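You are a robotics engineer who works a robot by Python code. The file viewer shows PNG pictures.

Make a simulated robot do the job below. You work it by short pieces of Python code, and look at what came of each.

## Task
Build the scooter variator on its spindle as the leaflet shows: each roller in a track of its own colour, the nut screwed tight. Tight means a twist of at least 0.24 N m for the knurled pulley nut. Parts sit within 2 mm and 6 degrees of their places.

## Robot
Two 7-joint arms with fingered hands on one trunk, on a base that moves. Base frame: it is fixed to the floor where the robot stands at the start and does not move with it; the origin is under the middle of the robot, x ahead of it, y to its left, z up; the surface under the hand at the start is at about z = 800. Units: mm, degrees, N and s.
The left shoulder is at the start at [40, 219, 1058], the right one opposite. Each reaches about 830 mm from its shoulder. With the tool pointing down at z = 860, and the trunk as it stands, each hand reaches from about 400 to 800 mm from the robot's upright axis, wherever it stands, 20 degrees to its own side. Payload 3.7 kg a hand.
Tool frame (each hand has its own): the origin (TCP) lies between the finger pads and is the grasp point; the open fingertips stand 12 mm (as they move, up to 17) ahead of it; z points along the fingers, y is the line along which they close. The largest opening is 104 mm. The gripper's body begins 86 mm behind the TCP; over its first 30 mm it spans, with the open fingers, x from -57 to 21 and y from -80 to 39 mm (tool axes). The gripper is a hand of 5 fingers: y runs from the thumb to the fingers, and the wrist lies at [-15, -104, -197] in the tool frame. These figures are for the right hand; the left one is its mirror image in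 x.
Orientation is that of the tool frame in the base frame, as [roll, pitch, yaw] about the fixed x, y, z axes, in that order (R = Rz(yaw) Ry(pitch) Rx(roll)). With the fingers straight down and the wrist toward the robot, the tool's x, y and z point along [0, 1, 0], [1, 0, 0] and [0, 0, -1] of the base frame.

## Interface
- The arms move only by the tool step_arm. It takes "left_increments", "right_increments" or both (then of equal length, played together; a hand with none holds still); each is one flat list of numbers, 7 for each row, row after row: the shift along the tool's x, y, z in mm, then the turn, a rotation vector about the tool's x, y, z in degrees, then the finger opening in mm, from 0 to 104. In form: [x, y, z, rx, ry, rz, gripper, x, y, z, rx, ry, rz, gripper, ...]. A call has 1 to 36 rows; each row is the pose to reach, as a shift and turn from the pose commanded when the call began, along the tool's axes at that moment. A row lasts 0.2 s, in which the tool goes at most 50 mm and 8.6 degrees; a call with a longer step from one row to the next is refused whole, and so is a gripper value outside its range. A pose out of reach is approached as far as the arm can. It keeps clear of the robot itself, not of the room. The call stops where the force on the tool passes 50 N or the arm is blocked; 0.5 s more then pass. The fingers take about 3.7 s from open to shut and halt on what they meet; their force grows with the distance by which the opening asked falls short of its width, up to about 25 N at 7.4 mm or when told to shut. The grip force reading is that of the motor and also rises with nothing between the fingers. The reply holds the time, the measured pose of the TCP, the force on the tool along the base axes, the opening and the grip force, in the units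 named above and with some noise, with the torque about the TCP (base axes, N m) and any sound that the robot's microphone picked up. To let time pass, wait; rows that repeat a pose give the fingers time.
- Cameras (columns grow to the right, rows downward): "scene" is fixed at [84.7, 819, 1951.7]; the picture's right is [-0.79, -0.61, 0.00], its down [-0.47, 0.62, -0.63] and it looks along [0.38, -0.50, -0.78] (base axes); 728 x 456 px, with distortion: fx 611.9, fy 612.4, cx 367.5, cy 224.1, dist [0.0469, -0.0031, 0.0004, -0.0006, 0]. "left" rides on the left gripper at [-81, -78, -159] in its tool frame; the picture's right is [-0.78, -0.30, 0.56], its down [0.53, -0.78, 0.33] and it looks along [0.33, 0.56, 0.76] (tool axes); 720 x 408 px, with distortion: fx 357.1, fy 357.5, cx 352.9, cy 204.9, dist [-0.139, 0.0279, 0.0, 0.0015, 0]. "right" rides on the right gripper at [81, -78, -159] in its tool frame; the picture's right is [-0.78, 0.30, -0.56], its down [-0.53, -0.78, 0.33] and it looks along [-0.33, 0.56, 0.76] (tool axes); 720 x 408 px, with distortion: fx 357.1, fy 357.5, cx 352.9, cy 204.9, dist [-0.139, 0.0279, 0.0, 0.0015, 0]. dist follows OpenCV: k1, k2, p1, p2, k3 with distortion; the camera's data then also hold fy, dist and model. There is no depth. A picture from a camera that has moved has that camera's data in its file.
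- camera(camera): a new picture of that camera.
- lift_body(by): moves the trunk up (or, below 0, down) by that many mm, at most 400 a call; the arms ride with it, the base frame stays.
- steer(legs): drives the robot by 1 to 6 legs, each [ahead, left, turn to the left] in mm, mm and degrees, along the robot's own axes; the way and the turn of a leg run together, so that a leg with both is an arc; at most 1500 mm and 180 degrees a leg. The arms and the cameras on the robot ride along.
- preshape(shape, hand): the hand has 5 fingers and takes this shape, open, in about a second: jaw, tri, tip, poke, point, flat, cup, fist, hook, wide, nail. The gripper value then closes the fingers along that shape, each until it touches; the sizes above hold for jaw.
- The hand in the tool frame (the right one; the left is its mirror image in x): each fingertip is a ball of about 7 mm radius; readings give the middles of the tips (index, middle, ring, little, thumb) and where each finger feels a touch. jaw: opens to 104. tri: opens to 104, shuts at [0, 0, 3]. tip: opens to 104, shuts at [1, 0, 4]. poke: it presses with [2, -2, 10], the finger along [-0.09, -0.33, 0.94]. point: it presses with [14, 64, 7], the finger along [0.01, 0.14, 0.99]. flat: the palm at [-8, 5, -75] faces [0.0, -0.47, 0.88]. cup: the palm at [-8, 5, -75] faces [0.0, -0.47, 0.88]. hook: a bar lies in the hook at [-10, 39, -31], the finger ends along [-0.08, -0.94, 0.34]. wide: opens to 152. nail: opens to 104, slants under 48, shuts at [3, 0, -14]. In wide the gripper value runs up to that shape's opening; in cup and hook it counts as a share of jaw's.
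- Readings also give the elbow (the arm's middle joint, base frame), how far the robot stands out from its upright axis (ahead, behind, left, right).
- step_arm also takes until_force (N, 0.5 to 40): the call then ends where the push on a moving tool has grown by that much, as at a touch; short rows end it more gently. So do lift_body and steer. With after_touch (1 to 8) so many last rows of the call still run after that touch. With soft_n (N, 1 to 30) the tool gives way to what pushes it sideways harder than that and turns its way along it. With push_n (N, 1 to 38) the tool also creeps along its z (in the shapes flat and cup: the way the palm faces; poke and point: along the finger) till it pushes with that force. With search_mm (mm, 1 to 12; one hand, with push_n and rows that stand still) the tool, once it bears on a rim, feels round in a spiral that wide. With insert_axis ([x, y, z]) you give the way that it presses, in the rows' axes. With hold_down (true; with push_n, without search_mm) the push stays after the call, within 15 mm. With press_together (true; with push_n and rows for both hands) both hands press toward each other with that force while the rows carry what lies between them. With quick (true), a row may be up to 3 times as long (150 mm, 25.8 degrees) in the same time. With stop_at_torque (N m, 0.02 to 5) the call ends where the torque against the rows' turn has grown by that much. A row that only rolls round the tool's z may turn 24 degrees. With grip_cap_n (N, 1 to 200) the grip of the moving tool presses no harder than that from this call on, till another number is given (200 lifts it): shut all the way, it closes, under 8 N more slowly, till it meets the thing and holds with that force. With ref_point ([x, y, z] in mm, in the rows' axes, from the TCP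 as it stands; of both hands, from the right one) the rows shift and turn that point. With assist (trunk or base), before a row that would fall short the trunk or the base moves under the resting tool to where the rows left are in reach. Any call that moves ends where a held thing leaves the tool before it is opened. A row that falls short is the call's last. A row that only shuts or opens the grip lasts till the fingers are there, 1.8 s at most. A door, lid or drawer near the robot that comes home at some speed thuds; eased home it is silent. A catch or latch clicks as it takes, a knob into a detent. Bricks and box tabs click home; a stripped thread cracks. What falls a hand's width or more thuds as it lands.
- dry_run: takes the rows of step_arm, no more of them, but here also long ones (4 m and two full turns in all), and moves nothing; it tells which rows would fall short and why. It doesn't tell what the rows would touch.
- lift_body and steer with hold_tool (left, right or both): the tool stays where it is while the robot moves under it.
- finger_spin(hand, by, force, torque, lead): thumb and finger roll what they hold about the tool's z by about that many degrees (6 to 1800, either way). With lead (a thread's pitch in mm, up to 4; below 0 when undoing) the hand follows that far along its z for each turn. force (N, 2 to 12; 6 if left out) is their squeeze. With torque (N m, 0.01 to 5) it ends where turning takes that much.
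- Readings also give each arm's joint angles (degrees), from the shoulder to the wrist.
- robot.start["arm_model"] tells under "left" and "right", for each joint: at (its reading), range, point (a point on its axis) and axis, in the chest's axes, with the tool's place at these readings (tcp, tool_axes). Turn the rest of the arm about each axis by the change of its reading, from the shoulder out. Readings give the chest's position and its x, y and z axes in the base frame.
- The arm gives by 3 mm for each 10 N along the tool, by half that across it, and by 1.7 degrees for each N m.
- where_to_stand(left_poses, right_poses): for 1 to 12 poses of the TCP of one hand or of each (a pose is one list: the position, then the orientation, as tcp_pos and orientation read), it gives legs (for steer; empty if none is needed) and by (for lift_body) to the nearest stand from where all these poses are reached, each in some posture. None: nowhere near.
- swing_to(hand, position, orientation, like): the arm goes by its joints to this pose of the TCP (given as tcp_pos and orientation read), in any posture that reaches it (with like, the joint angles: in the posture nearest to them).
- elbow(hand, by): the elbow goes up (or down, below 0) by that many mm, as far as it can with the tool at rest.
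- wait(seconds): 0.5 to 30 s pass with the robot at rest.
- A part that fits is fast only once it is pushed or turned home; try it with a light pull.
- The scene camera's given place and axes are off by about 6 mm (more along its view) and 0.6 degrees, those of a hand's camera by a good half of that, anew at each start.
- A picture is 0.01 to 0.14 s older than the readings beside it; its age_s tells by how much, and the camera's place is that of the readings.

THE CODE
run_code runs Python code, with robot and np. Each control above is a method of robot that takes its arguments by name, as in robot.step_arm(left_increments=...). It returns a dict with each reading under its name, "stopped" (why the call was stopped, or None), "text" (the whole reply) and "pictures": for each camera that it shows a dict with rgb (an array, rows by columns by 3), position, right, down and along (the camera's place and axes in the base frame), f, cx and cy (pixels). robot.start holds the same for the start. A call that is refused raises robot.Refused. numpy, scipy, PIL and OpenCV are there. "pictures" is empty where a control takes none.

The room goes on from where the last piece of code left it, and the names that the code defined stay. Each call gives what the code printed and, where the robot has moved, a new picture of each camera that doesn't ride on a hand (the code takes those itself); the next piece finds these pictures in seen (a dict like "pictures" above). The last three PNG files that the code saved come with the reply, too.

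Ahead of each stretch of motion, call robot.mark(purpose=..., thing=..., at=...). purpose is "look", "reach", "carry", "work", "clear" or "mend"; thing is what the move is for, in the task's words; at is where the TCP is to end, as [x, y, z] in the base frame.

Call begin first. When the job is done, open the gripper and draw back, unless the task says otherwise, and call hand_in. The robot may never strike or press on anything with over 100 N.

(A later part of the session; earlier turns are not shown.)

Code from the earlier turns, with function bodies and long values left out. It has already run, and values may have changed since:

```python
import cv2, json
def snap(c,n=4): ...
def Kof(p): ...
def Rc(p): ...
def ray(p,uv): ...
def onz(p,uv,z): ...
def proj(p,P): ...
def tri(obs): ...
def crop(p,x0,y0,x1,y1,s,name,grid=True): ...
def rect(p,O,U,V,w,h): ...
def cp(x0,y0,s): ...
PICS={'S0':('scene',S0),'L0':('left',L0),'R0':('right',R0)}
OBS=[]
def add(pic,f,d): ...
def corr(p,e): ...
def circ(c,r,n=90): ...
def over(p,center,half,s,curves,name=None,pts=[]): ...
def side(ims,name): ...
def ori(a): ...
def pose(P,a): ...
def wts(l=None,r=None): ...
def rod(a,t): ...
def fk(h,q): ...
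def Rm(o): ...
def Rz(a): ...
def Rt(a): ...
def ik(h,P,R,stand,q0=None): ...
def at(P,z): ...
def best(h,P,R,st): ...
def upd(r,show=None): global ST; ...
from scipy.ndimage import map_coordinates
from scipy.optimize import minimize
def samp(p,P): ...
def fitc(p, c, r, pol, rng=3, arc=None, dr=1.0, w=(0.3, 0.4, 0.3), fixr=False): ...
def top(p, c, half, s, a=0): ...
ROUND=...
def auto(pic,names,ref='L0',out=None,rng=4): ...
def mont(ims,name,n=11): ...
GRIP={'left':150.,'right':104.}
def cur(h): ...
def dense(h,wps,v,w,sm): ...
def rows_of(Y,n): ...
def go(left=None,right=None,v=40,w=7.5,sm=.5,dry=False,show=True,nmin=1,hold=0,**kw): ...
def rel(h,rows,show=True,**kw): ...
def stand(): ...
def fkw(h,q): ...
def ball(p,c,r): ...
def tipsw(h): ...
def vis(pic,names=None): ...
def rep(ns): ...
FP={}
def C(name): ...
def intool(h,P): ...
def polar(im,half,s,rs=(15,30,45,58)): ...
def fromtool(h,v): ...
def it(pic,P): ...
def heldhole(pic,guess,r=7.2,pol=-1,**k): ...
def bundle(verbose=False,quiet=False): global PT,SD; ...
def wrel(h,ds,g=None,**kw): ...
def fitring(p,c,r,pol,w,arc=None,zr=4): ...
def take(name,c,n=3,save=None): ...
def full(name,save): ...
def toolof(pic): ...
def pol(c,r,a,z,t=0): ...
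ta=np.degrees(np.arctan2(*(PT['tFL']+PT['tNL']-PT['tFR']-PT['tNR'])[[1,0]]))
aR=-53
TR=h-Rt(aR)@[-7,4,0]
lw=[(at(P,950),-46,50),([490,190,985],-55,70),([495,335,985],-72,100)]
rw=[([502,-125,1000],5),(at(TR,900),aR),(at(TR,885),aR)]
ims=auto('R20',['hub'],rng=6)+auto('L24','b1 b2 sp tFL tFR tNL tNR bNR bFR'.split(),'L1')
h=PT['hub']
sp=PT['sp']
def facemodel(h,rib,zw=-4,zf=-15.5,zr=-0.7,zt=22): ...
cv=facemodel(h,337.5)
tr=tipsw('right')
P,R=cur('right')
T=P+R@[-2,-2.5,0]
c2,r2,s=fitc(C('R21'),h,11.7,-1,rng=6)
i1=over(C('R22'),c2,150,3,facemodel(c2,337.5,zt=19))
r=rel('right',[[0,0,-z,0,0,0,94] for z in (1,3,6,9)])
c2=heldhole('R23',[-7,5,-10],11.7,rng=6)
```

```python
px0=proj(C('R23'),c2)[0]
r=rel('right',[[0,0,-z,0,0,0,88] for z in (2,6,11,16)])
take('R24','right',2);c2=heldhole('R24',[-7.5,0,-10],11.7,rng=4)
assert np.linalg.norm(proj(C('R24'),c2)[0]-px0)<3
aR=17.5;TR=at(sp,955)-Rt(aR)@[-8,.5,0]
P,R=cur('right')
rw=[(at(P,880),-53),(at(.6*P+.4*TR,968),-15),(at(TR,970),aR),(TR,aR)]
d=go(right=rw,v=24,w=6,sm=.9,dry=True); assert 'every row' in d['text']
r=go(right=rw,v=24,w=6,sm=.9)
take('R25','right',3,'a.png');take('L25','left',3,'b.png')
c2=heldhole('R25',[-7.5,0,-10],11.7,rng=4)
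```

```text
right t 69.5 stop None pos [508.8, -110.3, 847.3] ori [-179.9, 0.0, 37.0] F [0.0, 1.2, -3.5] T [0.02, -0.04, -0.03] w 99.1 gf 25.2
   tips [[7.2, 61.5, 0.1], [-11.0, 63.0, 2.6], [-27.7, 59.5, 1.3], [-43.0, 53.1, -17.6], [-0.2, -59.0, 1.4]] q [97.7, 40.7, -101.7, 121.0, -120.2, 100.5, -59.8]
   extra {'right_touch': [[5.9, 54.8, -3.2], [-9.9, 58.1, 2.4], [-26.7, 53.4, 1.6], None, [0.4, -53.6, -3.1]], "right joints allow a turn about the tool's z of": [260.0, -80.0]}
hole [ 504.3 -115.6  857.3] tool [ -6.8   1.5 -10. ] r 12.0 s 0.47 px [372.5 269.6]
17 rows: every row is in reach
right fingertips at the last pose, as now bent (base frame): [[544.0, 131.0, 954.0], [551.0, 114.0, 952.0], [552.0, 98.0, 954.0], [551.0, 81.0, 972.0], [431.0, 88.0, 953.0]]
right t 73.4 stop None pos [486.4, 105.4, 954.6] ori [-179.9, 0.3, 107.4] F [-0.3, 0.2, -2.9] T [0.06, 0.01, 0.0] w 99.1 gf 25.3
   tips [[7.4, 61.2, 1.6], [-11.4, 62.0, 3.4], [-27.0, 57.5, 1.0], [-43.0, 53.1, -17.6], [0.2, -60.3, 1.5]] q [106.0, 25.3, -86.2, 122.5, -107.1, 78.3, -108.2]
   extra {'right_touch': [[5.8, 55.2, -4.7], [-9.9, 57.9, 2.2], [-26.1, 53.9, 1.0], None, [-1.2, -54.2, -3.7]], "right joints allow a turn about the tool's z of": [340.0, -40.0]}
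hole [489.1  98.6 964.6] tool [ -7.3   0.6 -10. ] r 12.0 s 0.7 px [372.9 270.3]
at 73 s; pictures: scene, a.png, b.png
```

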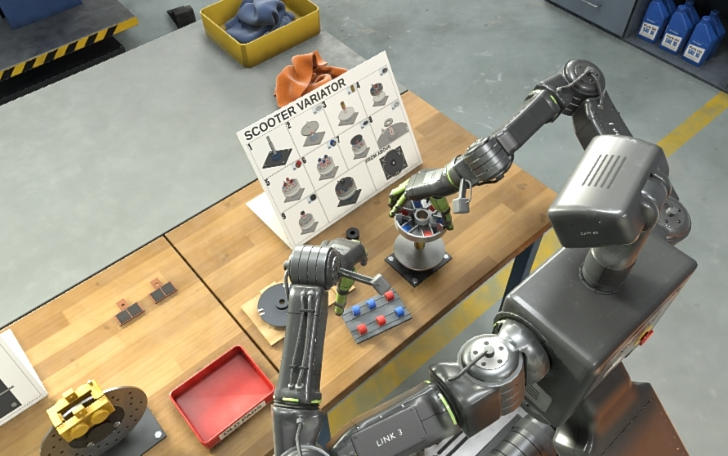

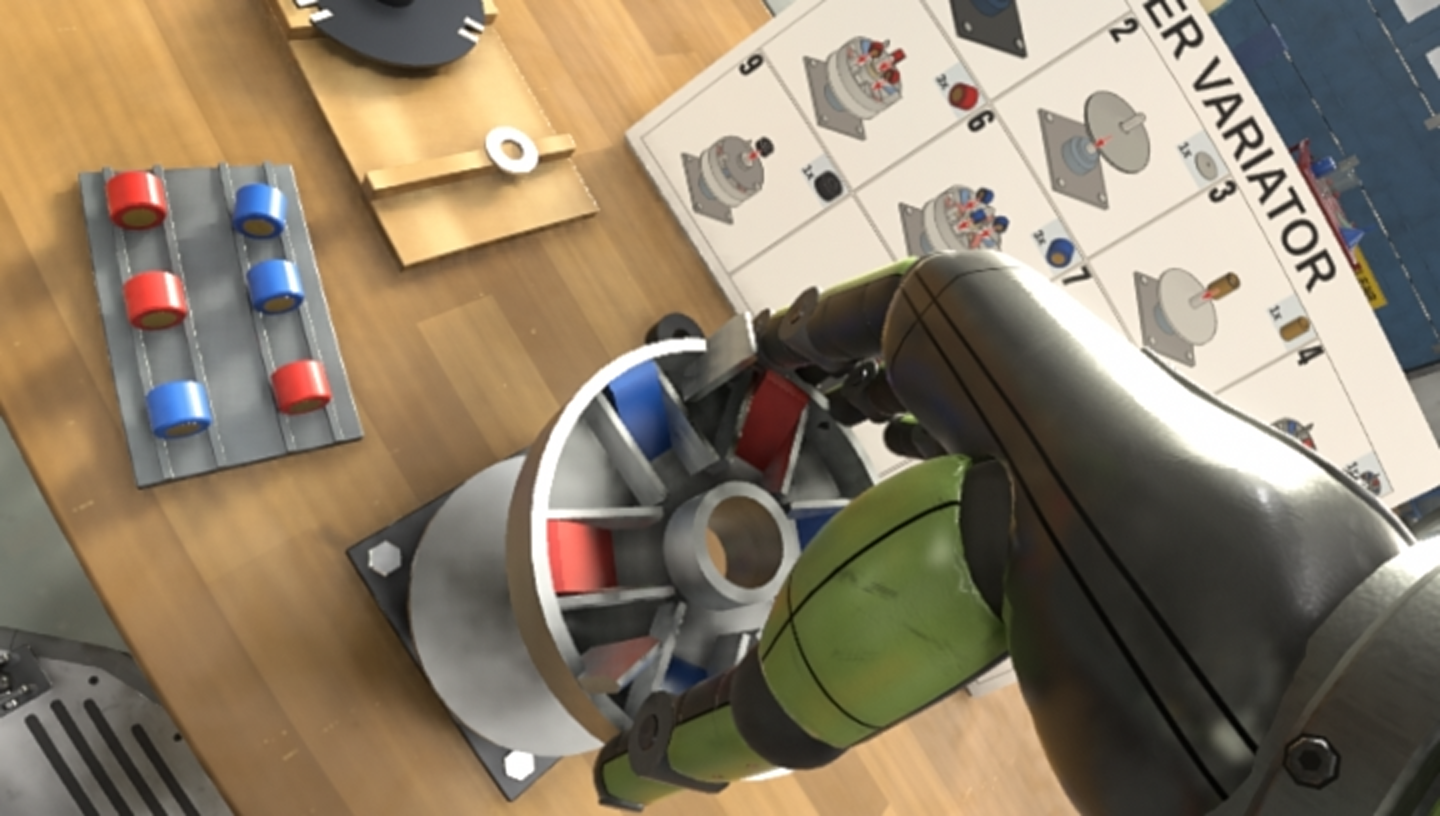

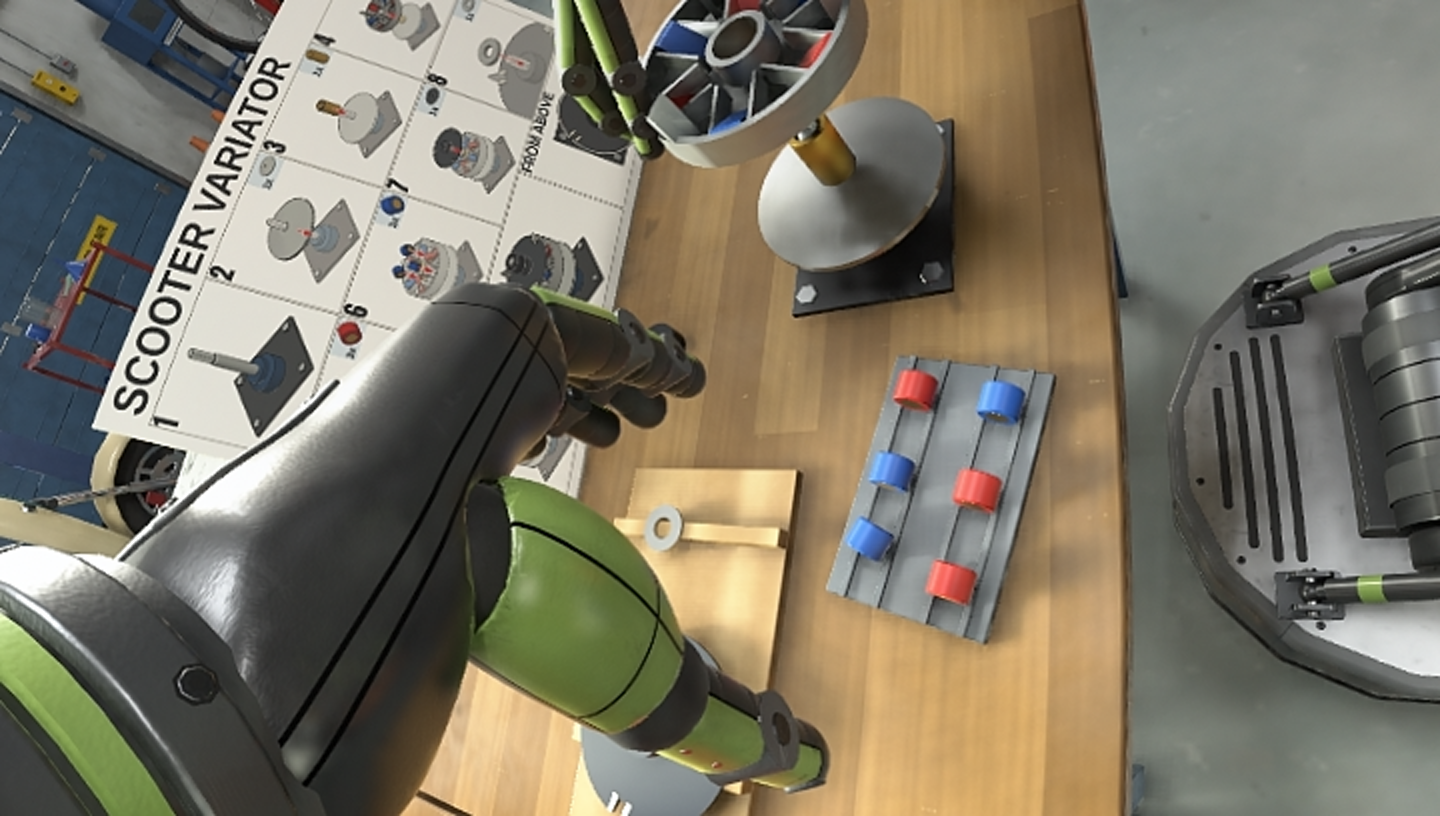

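```python
ims=auto('R25','b2 b4 washer tFL tFR tNL tNR bNR w2a w2b'.split(),'R0',rng=5)+auto('L25','b1 b2 tFL tFR tNL tNR bNR'.split(),'L24');mont(ims,'c.png')
c3,r3,s=fitc(C('L25'),c2,11.7,-1,rng=6);print(c3,r3,s)
OBS.append(('R25','mh',proj(C('R25'),c2)[0]));OBS.append(('L25','mh',proj(C('L25'),c3)[0]))
bundle();rep('mh sp');c2=PT['mh'];sp=PT['sp']
cv=facemodel(c2,48,zt=19)+[circ(c2-[0,0,18.5],58)]
side([over(C('R25'),c2,150,3,cv),over(C('L25'),(375,45),65,7,cv)],'a.png')
```

```text
[489.65749595 102.64380775 964.63911742] 12.269240033087728 0.8642395186299261
scene [-1.37 -0.89 11.21 -0.05  0.16  0.82] [2.92 3.06 2.57 0.13 0.12 0.1 ]
left [-1.65 -1.41 -4.82 -0.13 -0.46  0.05] [1.1  0.89 1.47 0.09 0.09 0.09]
right [-1.04  2.4   6.27 -0.11 -0.02 -0.18] [1.13 0.94 1.52 0.09 0.11 0.09]
mh [491.3  97.6 961.5] [('R25', -0.2, 0.1), ('L25', -0.2, -0.0)]
sp [490.2  98.  923.6] [('R0', 0.1, 0.1), ('L0', -0.1, -0.1), ('S0', 0.1, -0.1), ('R1', -0.1, -0.2), ('R3', -0.1, -0.2), ('L18', 0.8, -0.2), ('L24', -0.2, 0.1)]
at 73 s; pictures: c.png, a.png
```

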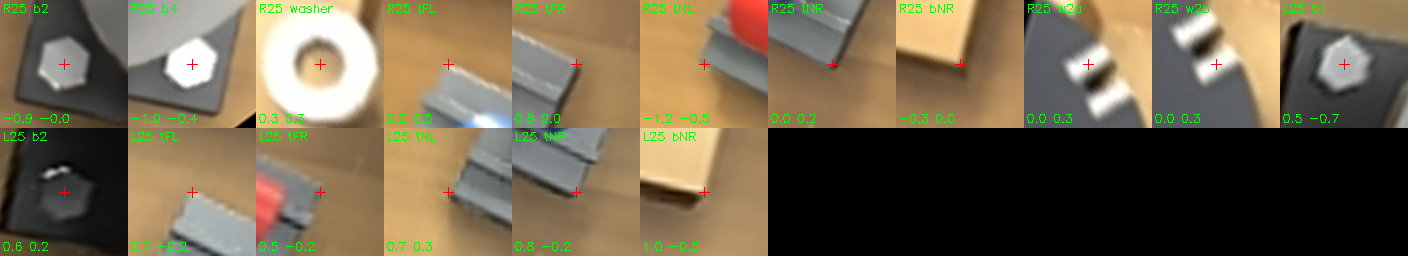

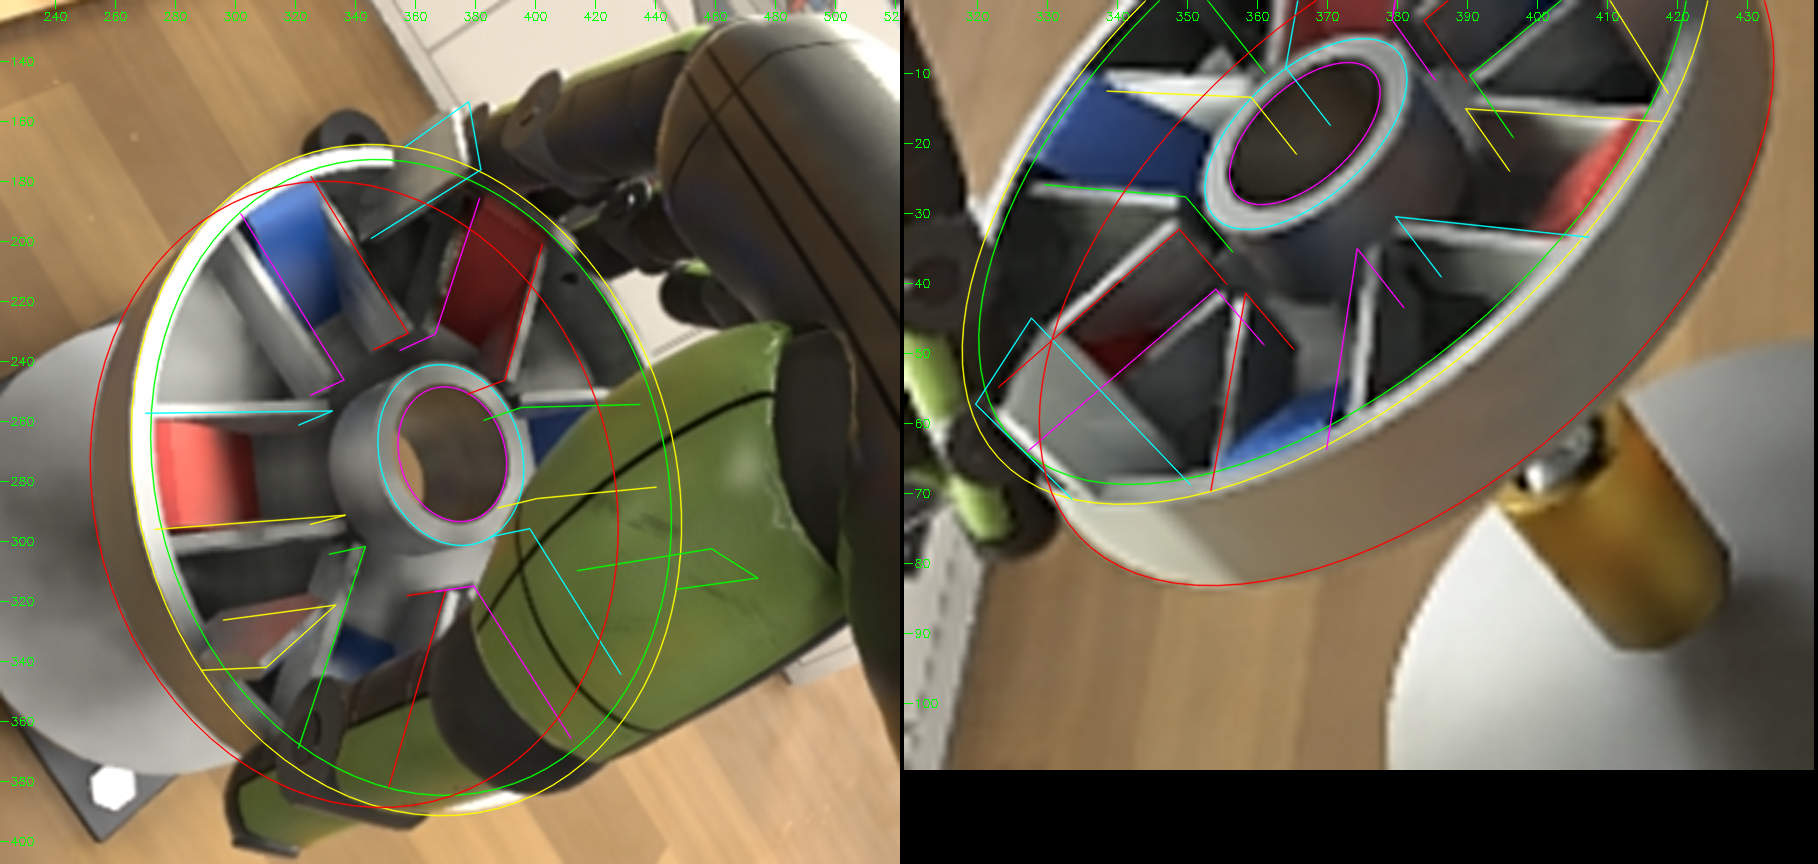

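```python
r=wrel('right',[[-1.1*min(1,z/12),.4*min(1,z/12),-z] for z in [2,8,17,26,33,35.5]])
take('R26','right',3);take('L26','left',3)
ims=auto('R26',vis('R26','b2 b4 washer tFL tFR tNL tNR bNR'.split()),'R25',rng=5)+auto('L26','b1 tFL tFR tNL tNR bNR'.split(),'L24');mont(ims,'c.png')
c2=heldhole('R26',it('R25',PT['mh']),11.8,rng=4)
c3,r3,s=fitc(C('L26'),c2,11.8,-1,rng=6);print(c3,r3,s)
OBS.append(('R26','mh2',proj(C('R26'),c2)[0]));OBS.append(('L26','mh2',proj(C('L26'),c3)[0]))
bundle(quiet=True);rep('mh2');c2=PT['mh2'];sp=PT['sp'];print(sp)
cv=[circ(c2,11.8),circ(sp,5)]
side([over(C('R26'),c2,40,10,cv),over(C('L26'),c2,25,16,cv)],'a.png')
```

```text
right t 74.9 stop None pos [486.9, 106.0, 919.0] ori [-179.9, 0.3, 107.4] F [-0.1, 0.1, -3.5] T [0.04, 0.0, -0.01] w 98.7 gf 25.9
   tips [[6.5, 61.3, 3.1], [-11.4, 62.0, 3.4], [-27.0, 57.5, 1.0], [-43.0, 53.1, -17.6], [0.2, -60.3, 1.5]] q [102.3, 25.3, -89.7, 124.7, -113.4, 76.8, -105.4]
   extra {'right_touch': [[5.4, 55.2, -3.3], [-10.1, 57.1, 3.9], [-26.1, 53.7, 1.4], None, [-0.7, -54.4, -3.6]], "right joints allow a turn about the tool's z of": [330.0, -40.0]}
hole [489.   97.9 925.9] tool [-8.4 -0.4 -6.8] r 12.1 s 0.8 px [372.1 270.4]
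[489.53411847  98.58503601 925.88894683] 12.477349356542769 0.8578720553008404
mh2 [489.7  98.  925.5] [('R26', -0.1, 0.1), ('L26', -0.1, -0.0)]
[490.23608897  97.93636563 923.62078832]
at 75 s; pictures: scene, c.png, a.png
```

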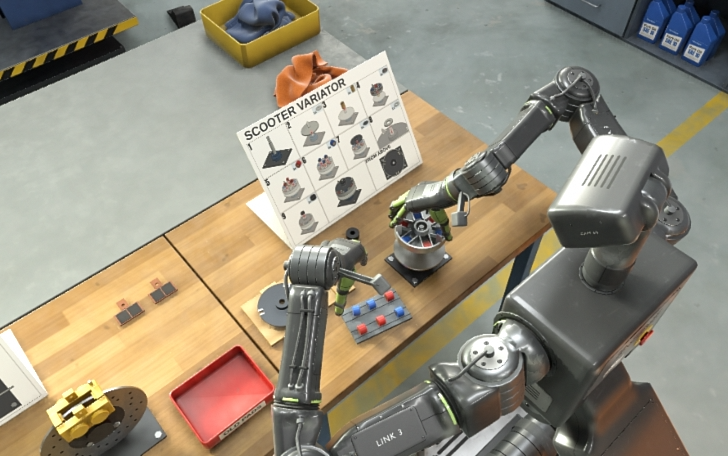

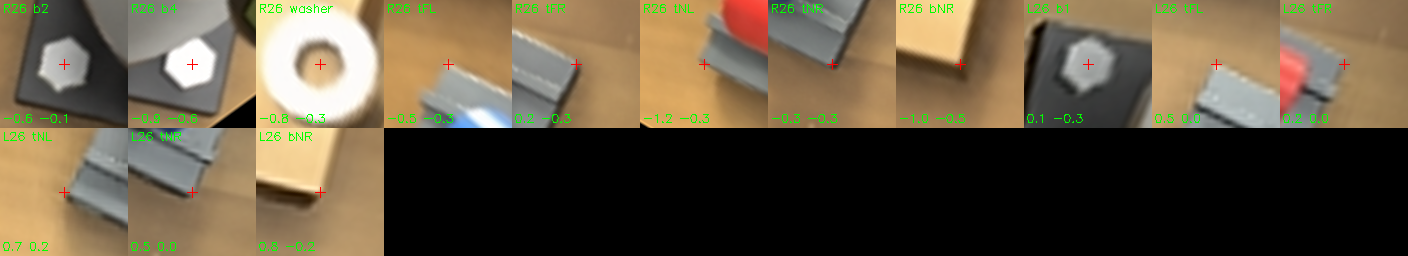

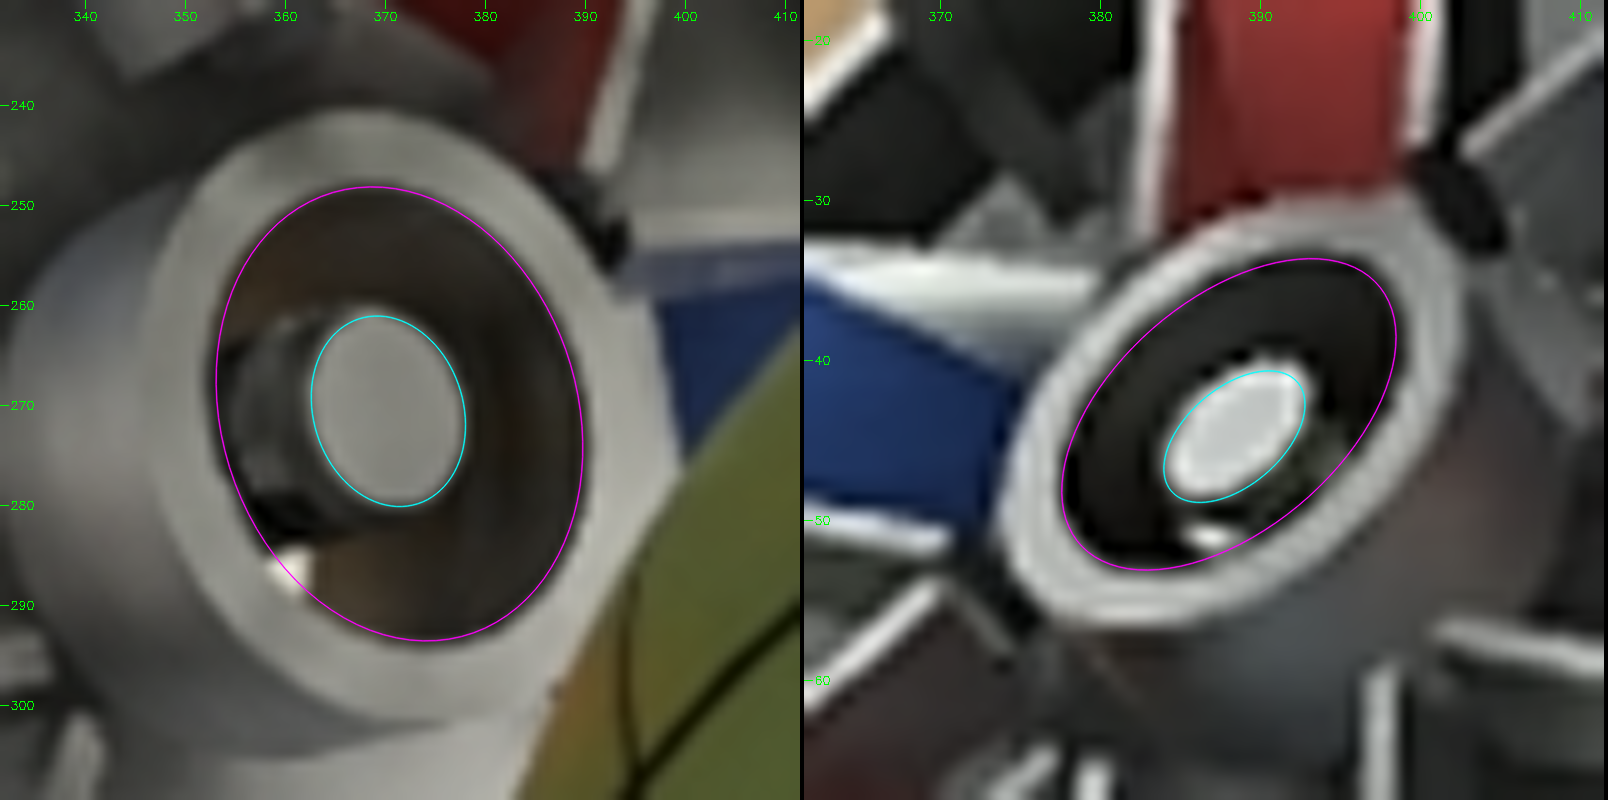

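```python
r=wrel('right',[[.4,-.2,-z] for z in [1.5,3.5,6,10,15,20,25,30,34,37,39.5,41.5,43.5]],until_force=5)
take('R27','right',3);take('L27','left',3)
auto('L27','b1 tFL tFR tNL tNR bNR'.split(),'L24');auto('R27',vis('R27','b2 washer tFL tFR tNL tNR bNR'.split()),'R25',rng=5);bundle(quiet=True)
cv=facemodel(at(sp,886),48,zt=19)
side([over(C('R27'),at(sp,886),150,3,cv),over(C('L27'),at(sp,880),65,7,cv)],'a.png')
```

```text
right t 78.2 stop stopped in row 13 (right hand): the force on the tool changed by as much as was asked; the commanded pose now lies on the row's line, as far along as the tool got pos [487.6, 106.2, 879.7] ori [-179.9, 0.3, 107.4] F [-0.7, 0.1, -0.9] T [0.04, 0.01, 0.02] w 99.0 gf 24.9
   tips [[6.5, 61.3, 3.1], [-11.4, 62.0, 3.4], [-27.0, 57.5, 1.0], [-43.0, 53.1, -17.6], [0.0, -61.0, 1.1]] q [97.9, 24.9, -93.5, 125.4, -120.4, 75.2, -103.1]
   extra {'right_touch': [[5.1, 53.8, -2.9], [-10.2, 57.7, 3.3], [-25.9, 53.1, 1.0], None, [-1.0, -54.9, -3.3]], "right joints allow a turn about the tool's z of": [330.0, -40.0], 'stopped in row 13 (right hand)': "the force on the tool changed by as much as was asked; the commanded pose now lies on the row's line, as far along as the tool got"}
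at 78 s; pictures: scene, a.png
```

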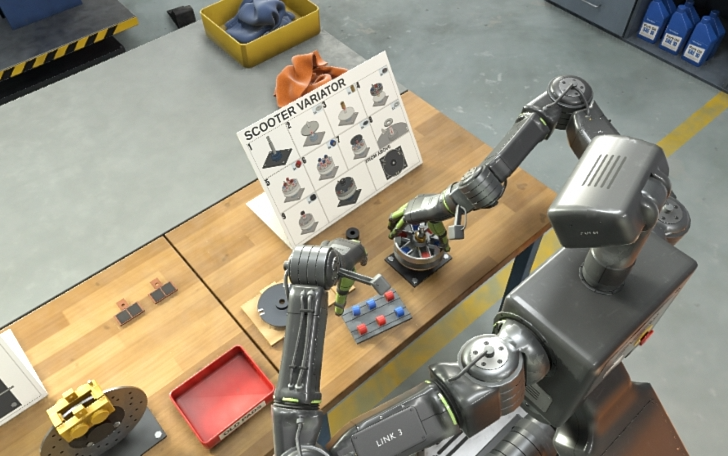

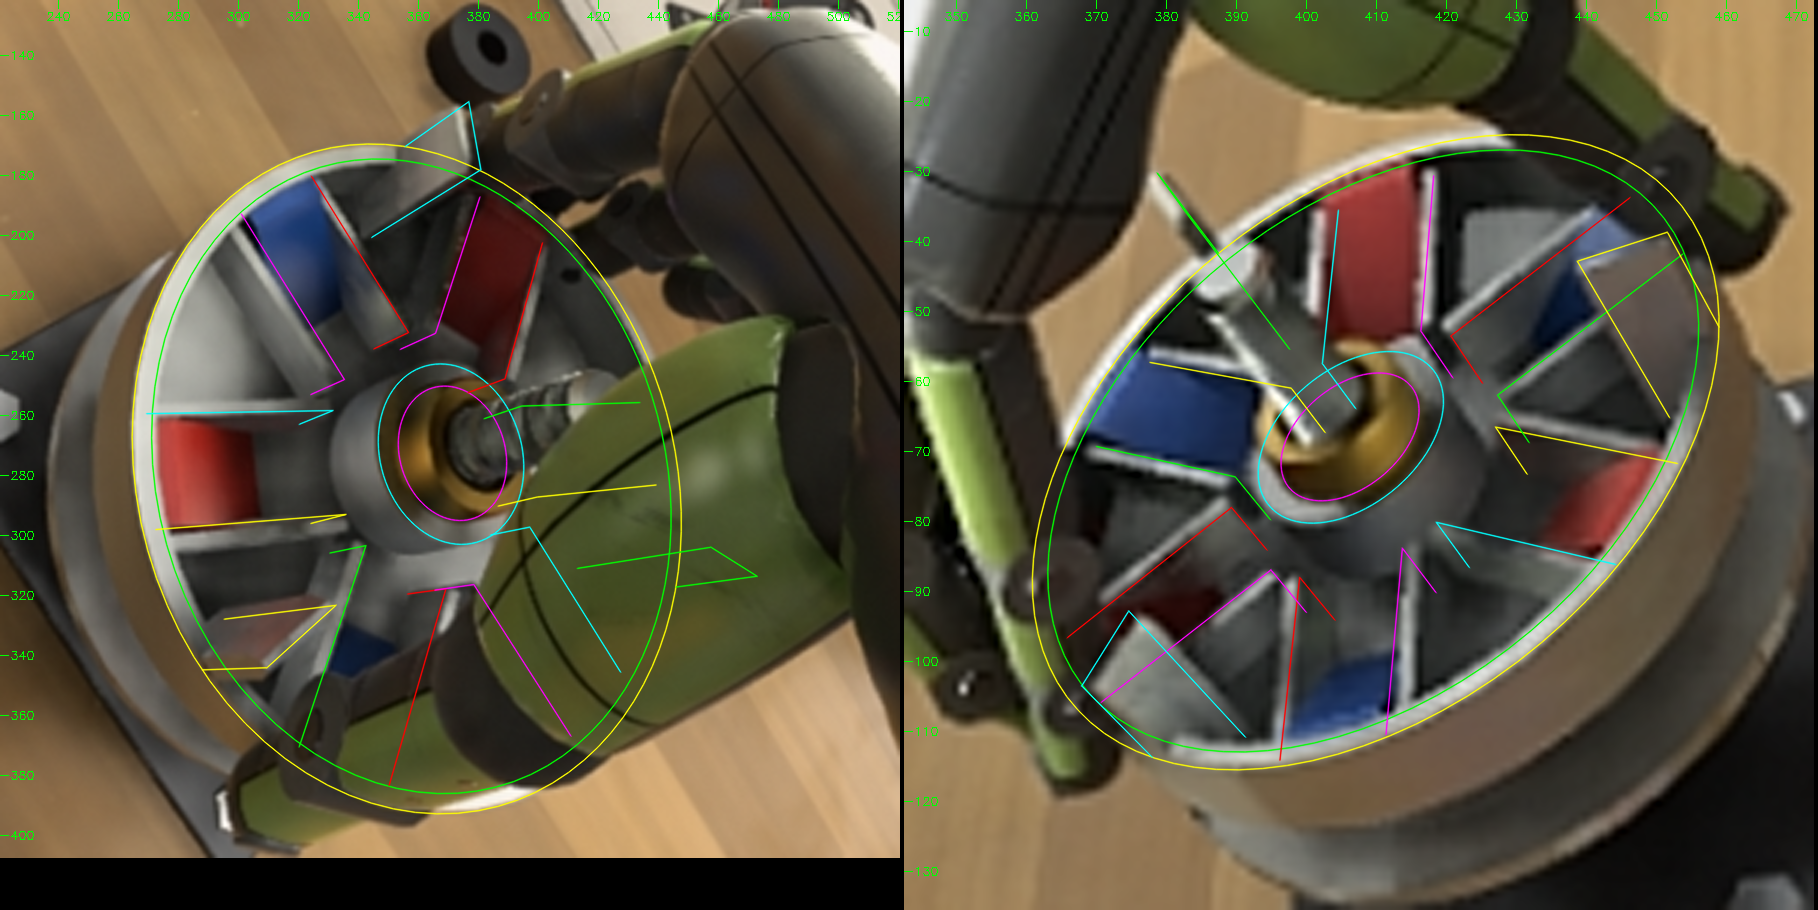

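```python
robot.mark(purpose='clear',thing='movable pulley face',at=[488,106,960])
r=rel('right',[[0,0,0,0,0,0,128]])
robot.mark(purpose='reach',thing='red roller',at=[480,323,822])
r=upd(robot.preshape(shape='tip',hand='left'),'left');GRIP['left']=104
take('L28','left',3,'a.png')
st=stand()
for h_,lst in (('left',[([480,323,822],-116),([461,284,822],-116),([482,225,822],-116),([480,323,822],64),([482,225,822],64),([516,106,893],-72),([496,125,893],-12),([470,116,893],48),([470,116,960],48),([510,80,893],-132),([510,80,960],-132)]),('right',[([480,323,822],64),([461,284,822],64),([482,225,822],64),([442,245,822],64),([501,264,822],64),([517,295,822],52),([510,80,893],48),([485,72,893],-12),([465,90,893],-72),([465,90,960],-72),([470,116,893],48)])):
    for P,a in lst:
        q,e,mg,pts=best(h_,P,Rt(a),st); print(h_,P,a,q.round(0),round(e,1),round(mg),pts[3].round(0))
```

```text
right t 79.4 stop None pos [487.1, 105.6, 880.3] ori [-179.9, 0.3, 107.4] F [-0.7, -0.8, 0.2] T [0.0, 0.0, -0.05] w 128.9 gf 0.1
   tips [[6.0, 71.0, -5.0], [-11.3, 72.1, -3.0], [-26.8, 70.8, -7.1], [-42.4, 68.0, -28.3], [-0.3, -71.6, -6.2]] q [97.9, 25.0, -93.5, 125.6, -120.4, 75.3, -103.1]
   extra {'left_mean force': [-0.22, 0.0, 0.01], 'right_mean force': [0.09, 0.12, -0.41], "right joints allow a turn about the tool's z of": [330.0, -40.0]}
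left t 80.3 stop None pos [495.3, 334.6, 984.2] ori [179.4, 0.0, 17.9] F [-0.6, 1.1, 0.3] T [0.0, -0.02, -0.02] w 96.8 gf 0.1
   tips [[-2.6, 57.5, 3.4], [10.1, -3.0, -43.1], [24.8, -7.2, -53.3], [36.9, -8.6, -55.9], [0.2, -59.1, 2.3]] q [74.6, 78.8, -45.7, 124.6, 112.3, -78.6, -11.3]
left [480, 323, 822] -116 [ 59.  71. -62. 117. 114. -76. -65.] 0.0 27 [ 353.  637. 1008.]
left [461, 284, 822] -116 [ 63.  67. -66. 121. 111. -72. -57.] 0.0 23 [ 372.  624. 1003.]
left [482, 225, 822] -116 [ 68.  56. -71. 116. 107. -71. -50.] 0.0 28 [420. 578. 993.]
left [480, 323, 822] 64 [ 113.   37. -125.  135.   82.  -99.  170.] 0.0 2 [ 466.  493. 1153.]
left [482, 225, 822] 64 [  95.   24. -103.  121.   84. -115.  172.] 5.0 0 [ 503.  416. 1079.]
left [516, 106, 893] -72 [ 86.  39. -79. 118.  79. -64.  20.] 0.0 26 [ 479.  499. 1045.]
left [496, 125, 893] -12 [ 113.   26. -105.  130.   66.  -83.  107.] 0.0 14 [ 481.  432. 1167.]
left [470, 116, 893] 48 [ 128.   -1. -117.  111.  106.  -89.  157.] 0.0 15 [ 433.  292. 1248.]
left [470, 116, 960] 48 [ 138.    1. -115.  108.  114.  -92.  149.] 0.0 23 [ 400.  310. 1289.]
left [510, 80, 893] -132 [ 92.  26. -87.  90. 123. -73. -60.] 0.0 41 [ 501.  426. 1072.]
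left [510, 80, 960] -132 [ 93.  24. -76.  87. 123. -83. -54.] 0.0 32 [ 502.  417. 1081.]
right [480, 323, 822] 64 [  94.   -8. -101.   93. -106.   45. -147.] 0.0 15 [ 416.  -63. 1077.]
right [461, 284, 822] 64 [  98.   -1. -104.  103. -109.   43. -141.] 0.0 22 [ 412.  -99. 1095.]
right [482, 225, 822] 64 [ 101.    8. -108.  106. -103.   37. -149.] 0.0 23 [ 398. -149. 1112.]
right [442, 245, 822] 64 [ 100.    6. -106.  112. -112.   42. -137.] 0.0 29 [ 403. -136. 1107.]
right [501, 264, 822] 64 [  98.    2. -105.   97. -101.   40. -153.] 0.0 19 [ 409. -114. 1095.]
right [517, 295, 822] 52 [  94.   -4. -101.   92. -112.   49. -136.] 0.0 19 [ 415.  -80. 1075.]
right [510, 80, 893] 48 [ 102.   34.  -98.  116.  -97.   51. -153.] 0.0 19 [ 327. -273. 1112.]
right [485, 72, 893] -12 [ 116.   18. -107.  126. -111.   80.  -69.] 0.0 18 [ 354. -197. 1188.]
right [465, 90, 893] -72 [ 125.   -5. -114.  105.  -74.   93.  -22.] 0.0 18 [ 365.  -67. 1231.]
right [465, 90, 960] -72 [ 135.   -4. -112.  102.  -66.   95.  -30.] 0.0 19 [ 330.  -68. 1276.]
right [470, 116, 893] 48 [ 104.   30.  -98.  123. -104.   52. -139.] 0.0 21 [ 340. -254. 1126.]
at 80 s; pictures: scene, a.png
```

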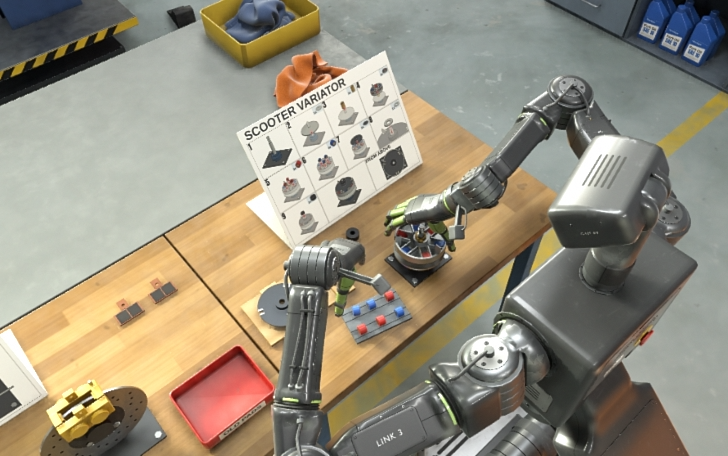

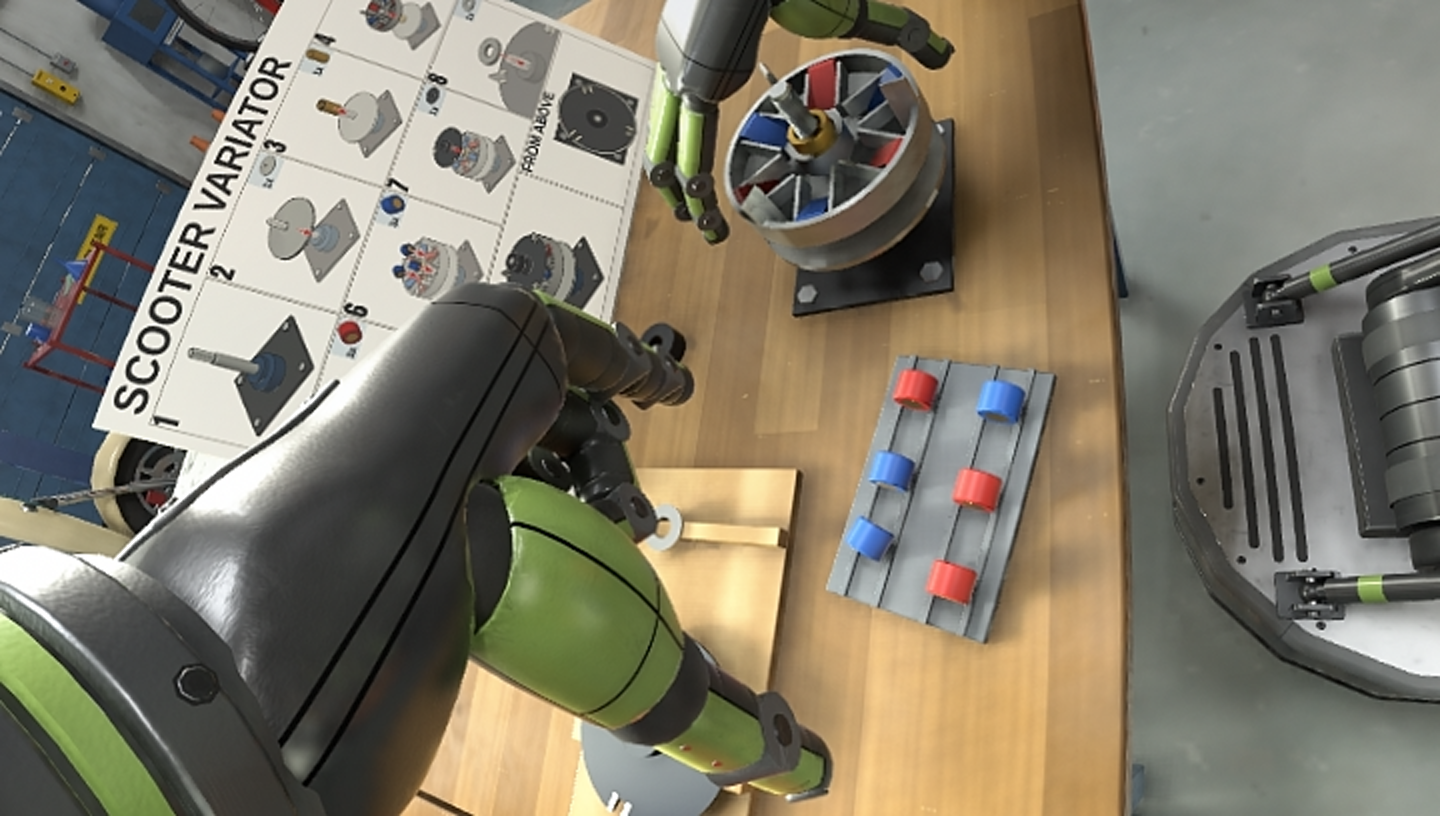

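```python
def onplane(pic,uv,axis,val):
    p=C(pic);P,R=toolof(pic);o=(p['position']-P)@R;d=ray(p,uv)@R;return o+d*(val-o[axis])/d[axis]
f2=cp(0,0,2)
for n,uv,x in [('midPIP',(612,421),4),('midDIP',(637,512),5),('ringPIP',(553,466),22),('idxPIP',(629,349),-11),('idxDIP',(668,370),-9)]: print(n,onplane('L28',f2(*uv),0,x).round(1))
def cyl(c,ax,r=10,L=16,n=40,ch=0.6):
    ax=np.array(ax,float);ax/=np.linalg.norm(ax);u=np.cross(ax,[0,0,1]);u/=np.linalg.norm(u);v=np.cross(ax,u);t=np.linspace(0,2*np.pi,n)[:,None];ring=np.cos(t)*u+np.sin(t)*v
    return [c+ax*s*L/2+ring*(r-ch) for s in(-1,1)]+[c+ax*s*(L/2-ch)+ring*r for s in(-1,1)]
def axv(a,e=0): a=np.radians(a);e=np.radians(e);return np.array([np.cos(a)*np.cos(e),np.sin(a)*np.cos(e),np.sin(e)])
def chroma(p,col):
    im=p['rgb'].astype(np.float32);s=im.sum(2)+30
    return np.clip(((im[...,0]-im[...,1])/s if col=='r' else (im[...,2]-im[...,0])/s)*4,-1,1.2)
def sil(p,c,ax,r=10,L=16,n=60):
    q=proj(p,np.vstack(cyl(c,ax,r,L))).astype(np.float32);H=cv2.convexHull(q)[:,0].astype(float);H=np.vstack([H,H[:1]])
    d=np.r_[0,np.cumsum(np.linalg.norm(np.diff(H,axis=0),axis=1))];s=np.linspace(0,d[-1],n,endpoint=False)
    Q=np.stack([np.interp(s,d,H[:,0]),np.interp(s,d,H[:,1])],1);T=np.roll(Q,-1,0)-np.roll(Q,1,0);N=np.stack([T[:,1],-T[:,0]],1);N/=np.linalg.norm(N,axis=1)[:,None]
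    if np.mean(np.sum(N*(Q-Q.mean(0)),1))<0:N=-N
    return Q,N
def fitroller(pics,c,a,col,free=(0,1,2,3),e=0,r=10,L=16):
    G=[(C(k),chroma(PICS[k][1],col)) for k in pics]; x0=np.array([*c,a,e,r,L],float); free=list(free); sc_=np.array([1,1,1,4,4,.5,.5])[free]
    def sc(y,d):
        x=x0.copy();x[free]+=y*sc_;t=0
        for p,g in G:
            Q,N=sil(p,x[:3],axv(x[3],x[4]),x[5],x[6],120);m=lambda q:map_coordinates(g,[q[:,1],q[:,0]],order=1,mode='nearest')
            t+=np.mean(m(Q-d*N)-m(Q+d*N))
        return -t/len(G)
    y=np.zeros(len(free))
    for d in (2.5,1.0): s=minimize(sc,y,args=(d,),method='Nelder-Mead',options=dict(xatol=.03,fatol=1e-4,initial_simplex=np.vstack([y,y+.4*d*np.eye(len(y))])));y=s.x
    x=x0.copy();x[free]+=y*sc_;return x,-s.fun
tc=np.mean([PT[k] for k in 'tFL tFR tNL tNR'.split()],0)
RO={}
for n,col,(X,Y),a in [('r1','r',(211,126),64),('r2','r',(212,300),64),('b1','b',(213,478),64),('b3','b',(392,157),52),('b2','b',(390,300),64),('r3','r',(391,476),64)]:
    c=at(tc,815)+Rz(ta)@[(300-Y)/4,(300-X)/4,0]
    x,s=fitroller(['L24','R25','R26','L1'],c,a,col,free=(0,1,2,3,5,6));RO[n]=x;print(n,x.round(1),round(s,2))
cv=sum([cyl(x[:3],axv(x[3]),x[5],x[6])[:2] for x in RO.values()],[])
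side([over(C('L24'),tc,80,5,cv),over(C('R26'),tc,100,4,cv)],'a.png')
```

```text
midPIP [  4.   32.5 -31.6]
midDIP [  5.    4.7 -30.2]
ringPIP [ 22.   26.7 -38. ]
idxPIP [-11.   44.6 -37.2]
idxDIP [ -9.   49.4 -15.4]
r1 [479.5 323.5 819.6  63.8   0.    9.9  15.1] 0.65
r2 [460.3 283.9 819.8  64.3   0.   10.1  14.7] 0.63
b1 [441.5 244.3 819.1  64.1   0.    9.9  15.5] 0.48
b3 [516.  295.8 819.9  48.3   0.    9.6  15.3] 0.54
b2 [499.5 264.1 820.3  59.6   0.    9.9  14.2] 0.48
r3 [480.8 225.3 819.6  64.3   0.   10.   14.8] 0.65
at 80 s; pictures: a.png
```

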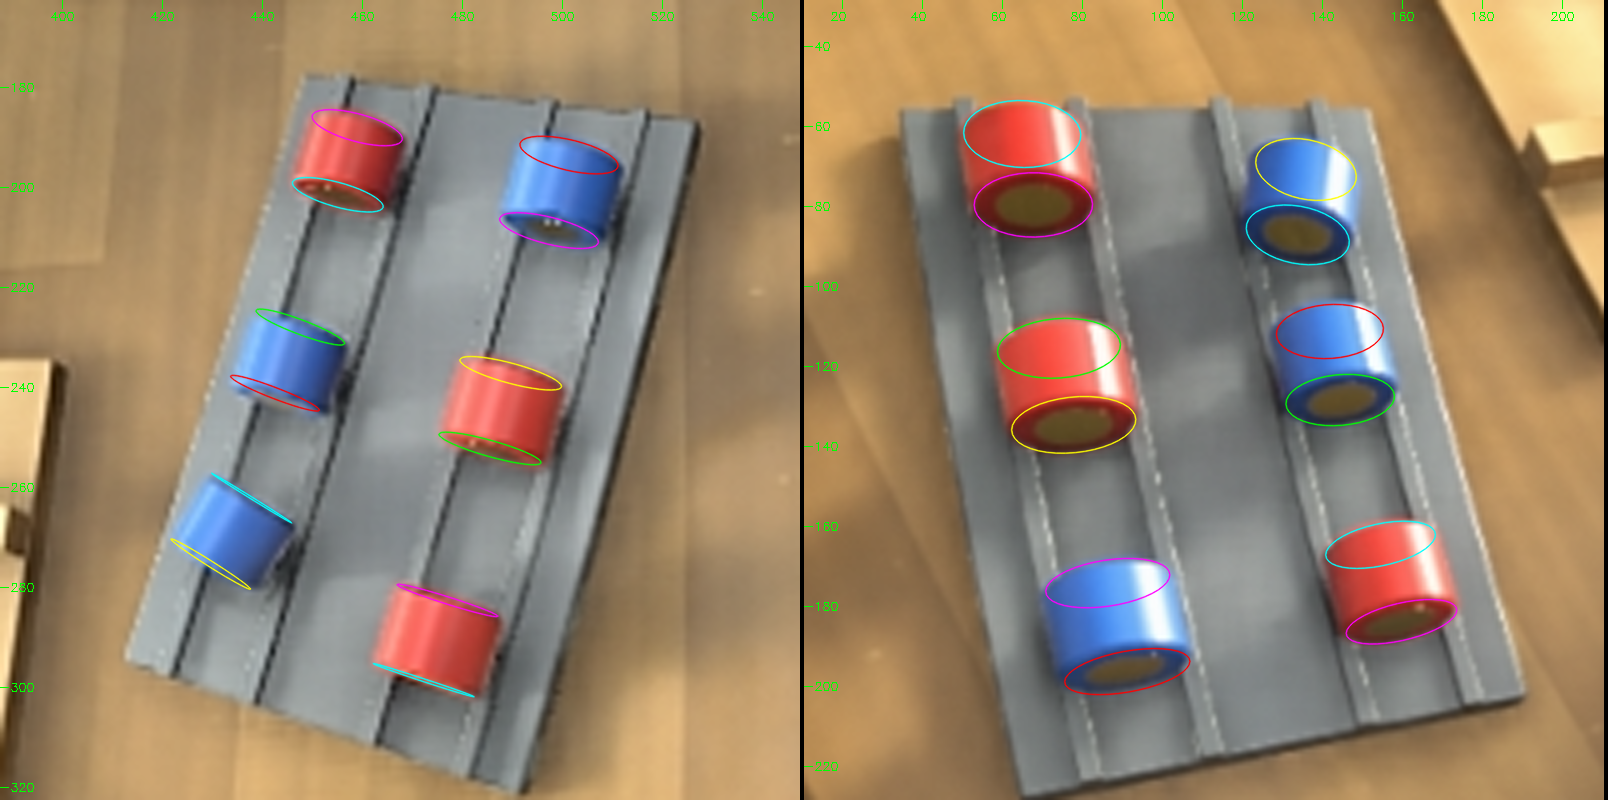

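```python
P,R=cur('right');x=RO['r3'];a=x[3]-180
T=x[:3]-Rt(a)@[-1,0,0]
rw=[(at(P,960),17.5,128),([492,0,1020],21,110),([500,-130,1030],25,104)]
lw=[([492,320,965],-88,70),(at(T+[5,25,0],900),-110,34),(at(T,870),a,32),(at(T,850),a,32)]
d=go(left=lw,right=rw,v=24,dry=True); assert 'every row' in d['text']
robot.mark(purpose='reach',thing='red roller',at=[T[0],T[1],826])
r=go(left=lw,right=rw,v=24)
take('L29','left',3,'a.png');take('R28','right',3,'b.png')
```

```text
16 rows: every row is in reach
left fingertips at the last pose, as now bent (base frame): [[456.0, 175.0, 847.0], [492.0, 226.0, 896.0], [507.0, 222.0, 905.0], [519.0, 218.0, 909.0], [507.0, 279.0, 849.0]]
right fingertips at the last pose, as now bent (base frame): [[561.0, -95.0, 1034.0], [569.0, -110.0, 1032.0], [575.0, -124.0, 1036.0], [579.0, -140.0, 1057.0], [435.0, -159.0, 1034.0]]
left t 84.8 stop None pos [482.8, 226.0, 849.9] ori [-179.7, 0.0, -25.9] F [-0.6, -0.2, -0.7] T [-0.02, 0.02, -0.01] w 32.6 gf 0.1
   tips [[0.1, 23.9, 4.2], [9.3, -3.3, -47.2], [24.5, -6.3, -55.9], [36.5, -9.4, -61.0], [-0.2, -24.3, 2.9]] q [62.7, 52.9, -57.9, 116.2, 105.6, -79.6, -45.6]
right t 84.8 stop None pos [498.3, -130.2, 1028.8] ori [179.6, -0.1, 114.9] F [0.3, -0.2, 0.2] T [0.02, 0.01, 0.0] w 95.9 gf 0.0
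   tips [[6.3, 54.0, 4.0], [-11.2, 58.8, 3.8], [-27.7, 59.6, 0.2], [-42.3, 55.2, -18.3], [0.1, -59.2, 1.1]] q [105.0, 61.9, -75.2, 111.7, -82.9, 76.9, -163.2]
   extra {"left joints allow a turn about the tool's z of": [160.0, -80.0], "right joints allow a turn about the tool's z of": [350.0, 0.0]}
at 87 s; pictures: scene, a.png, b.png
```

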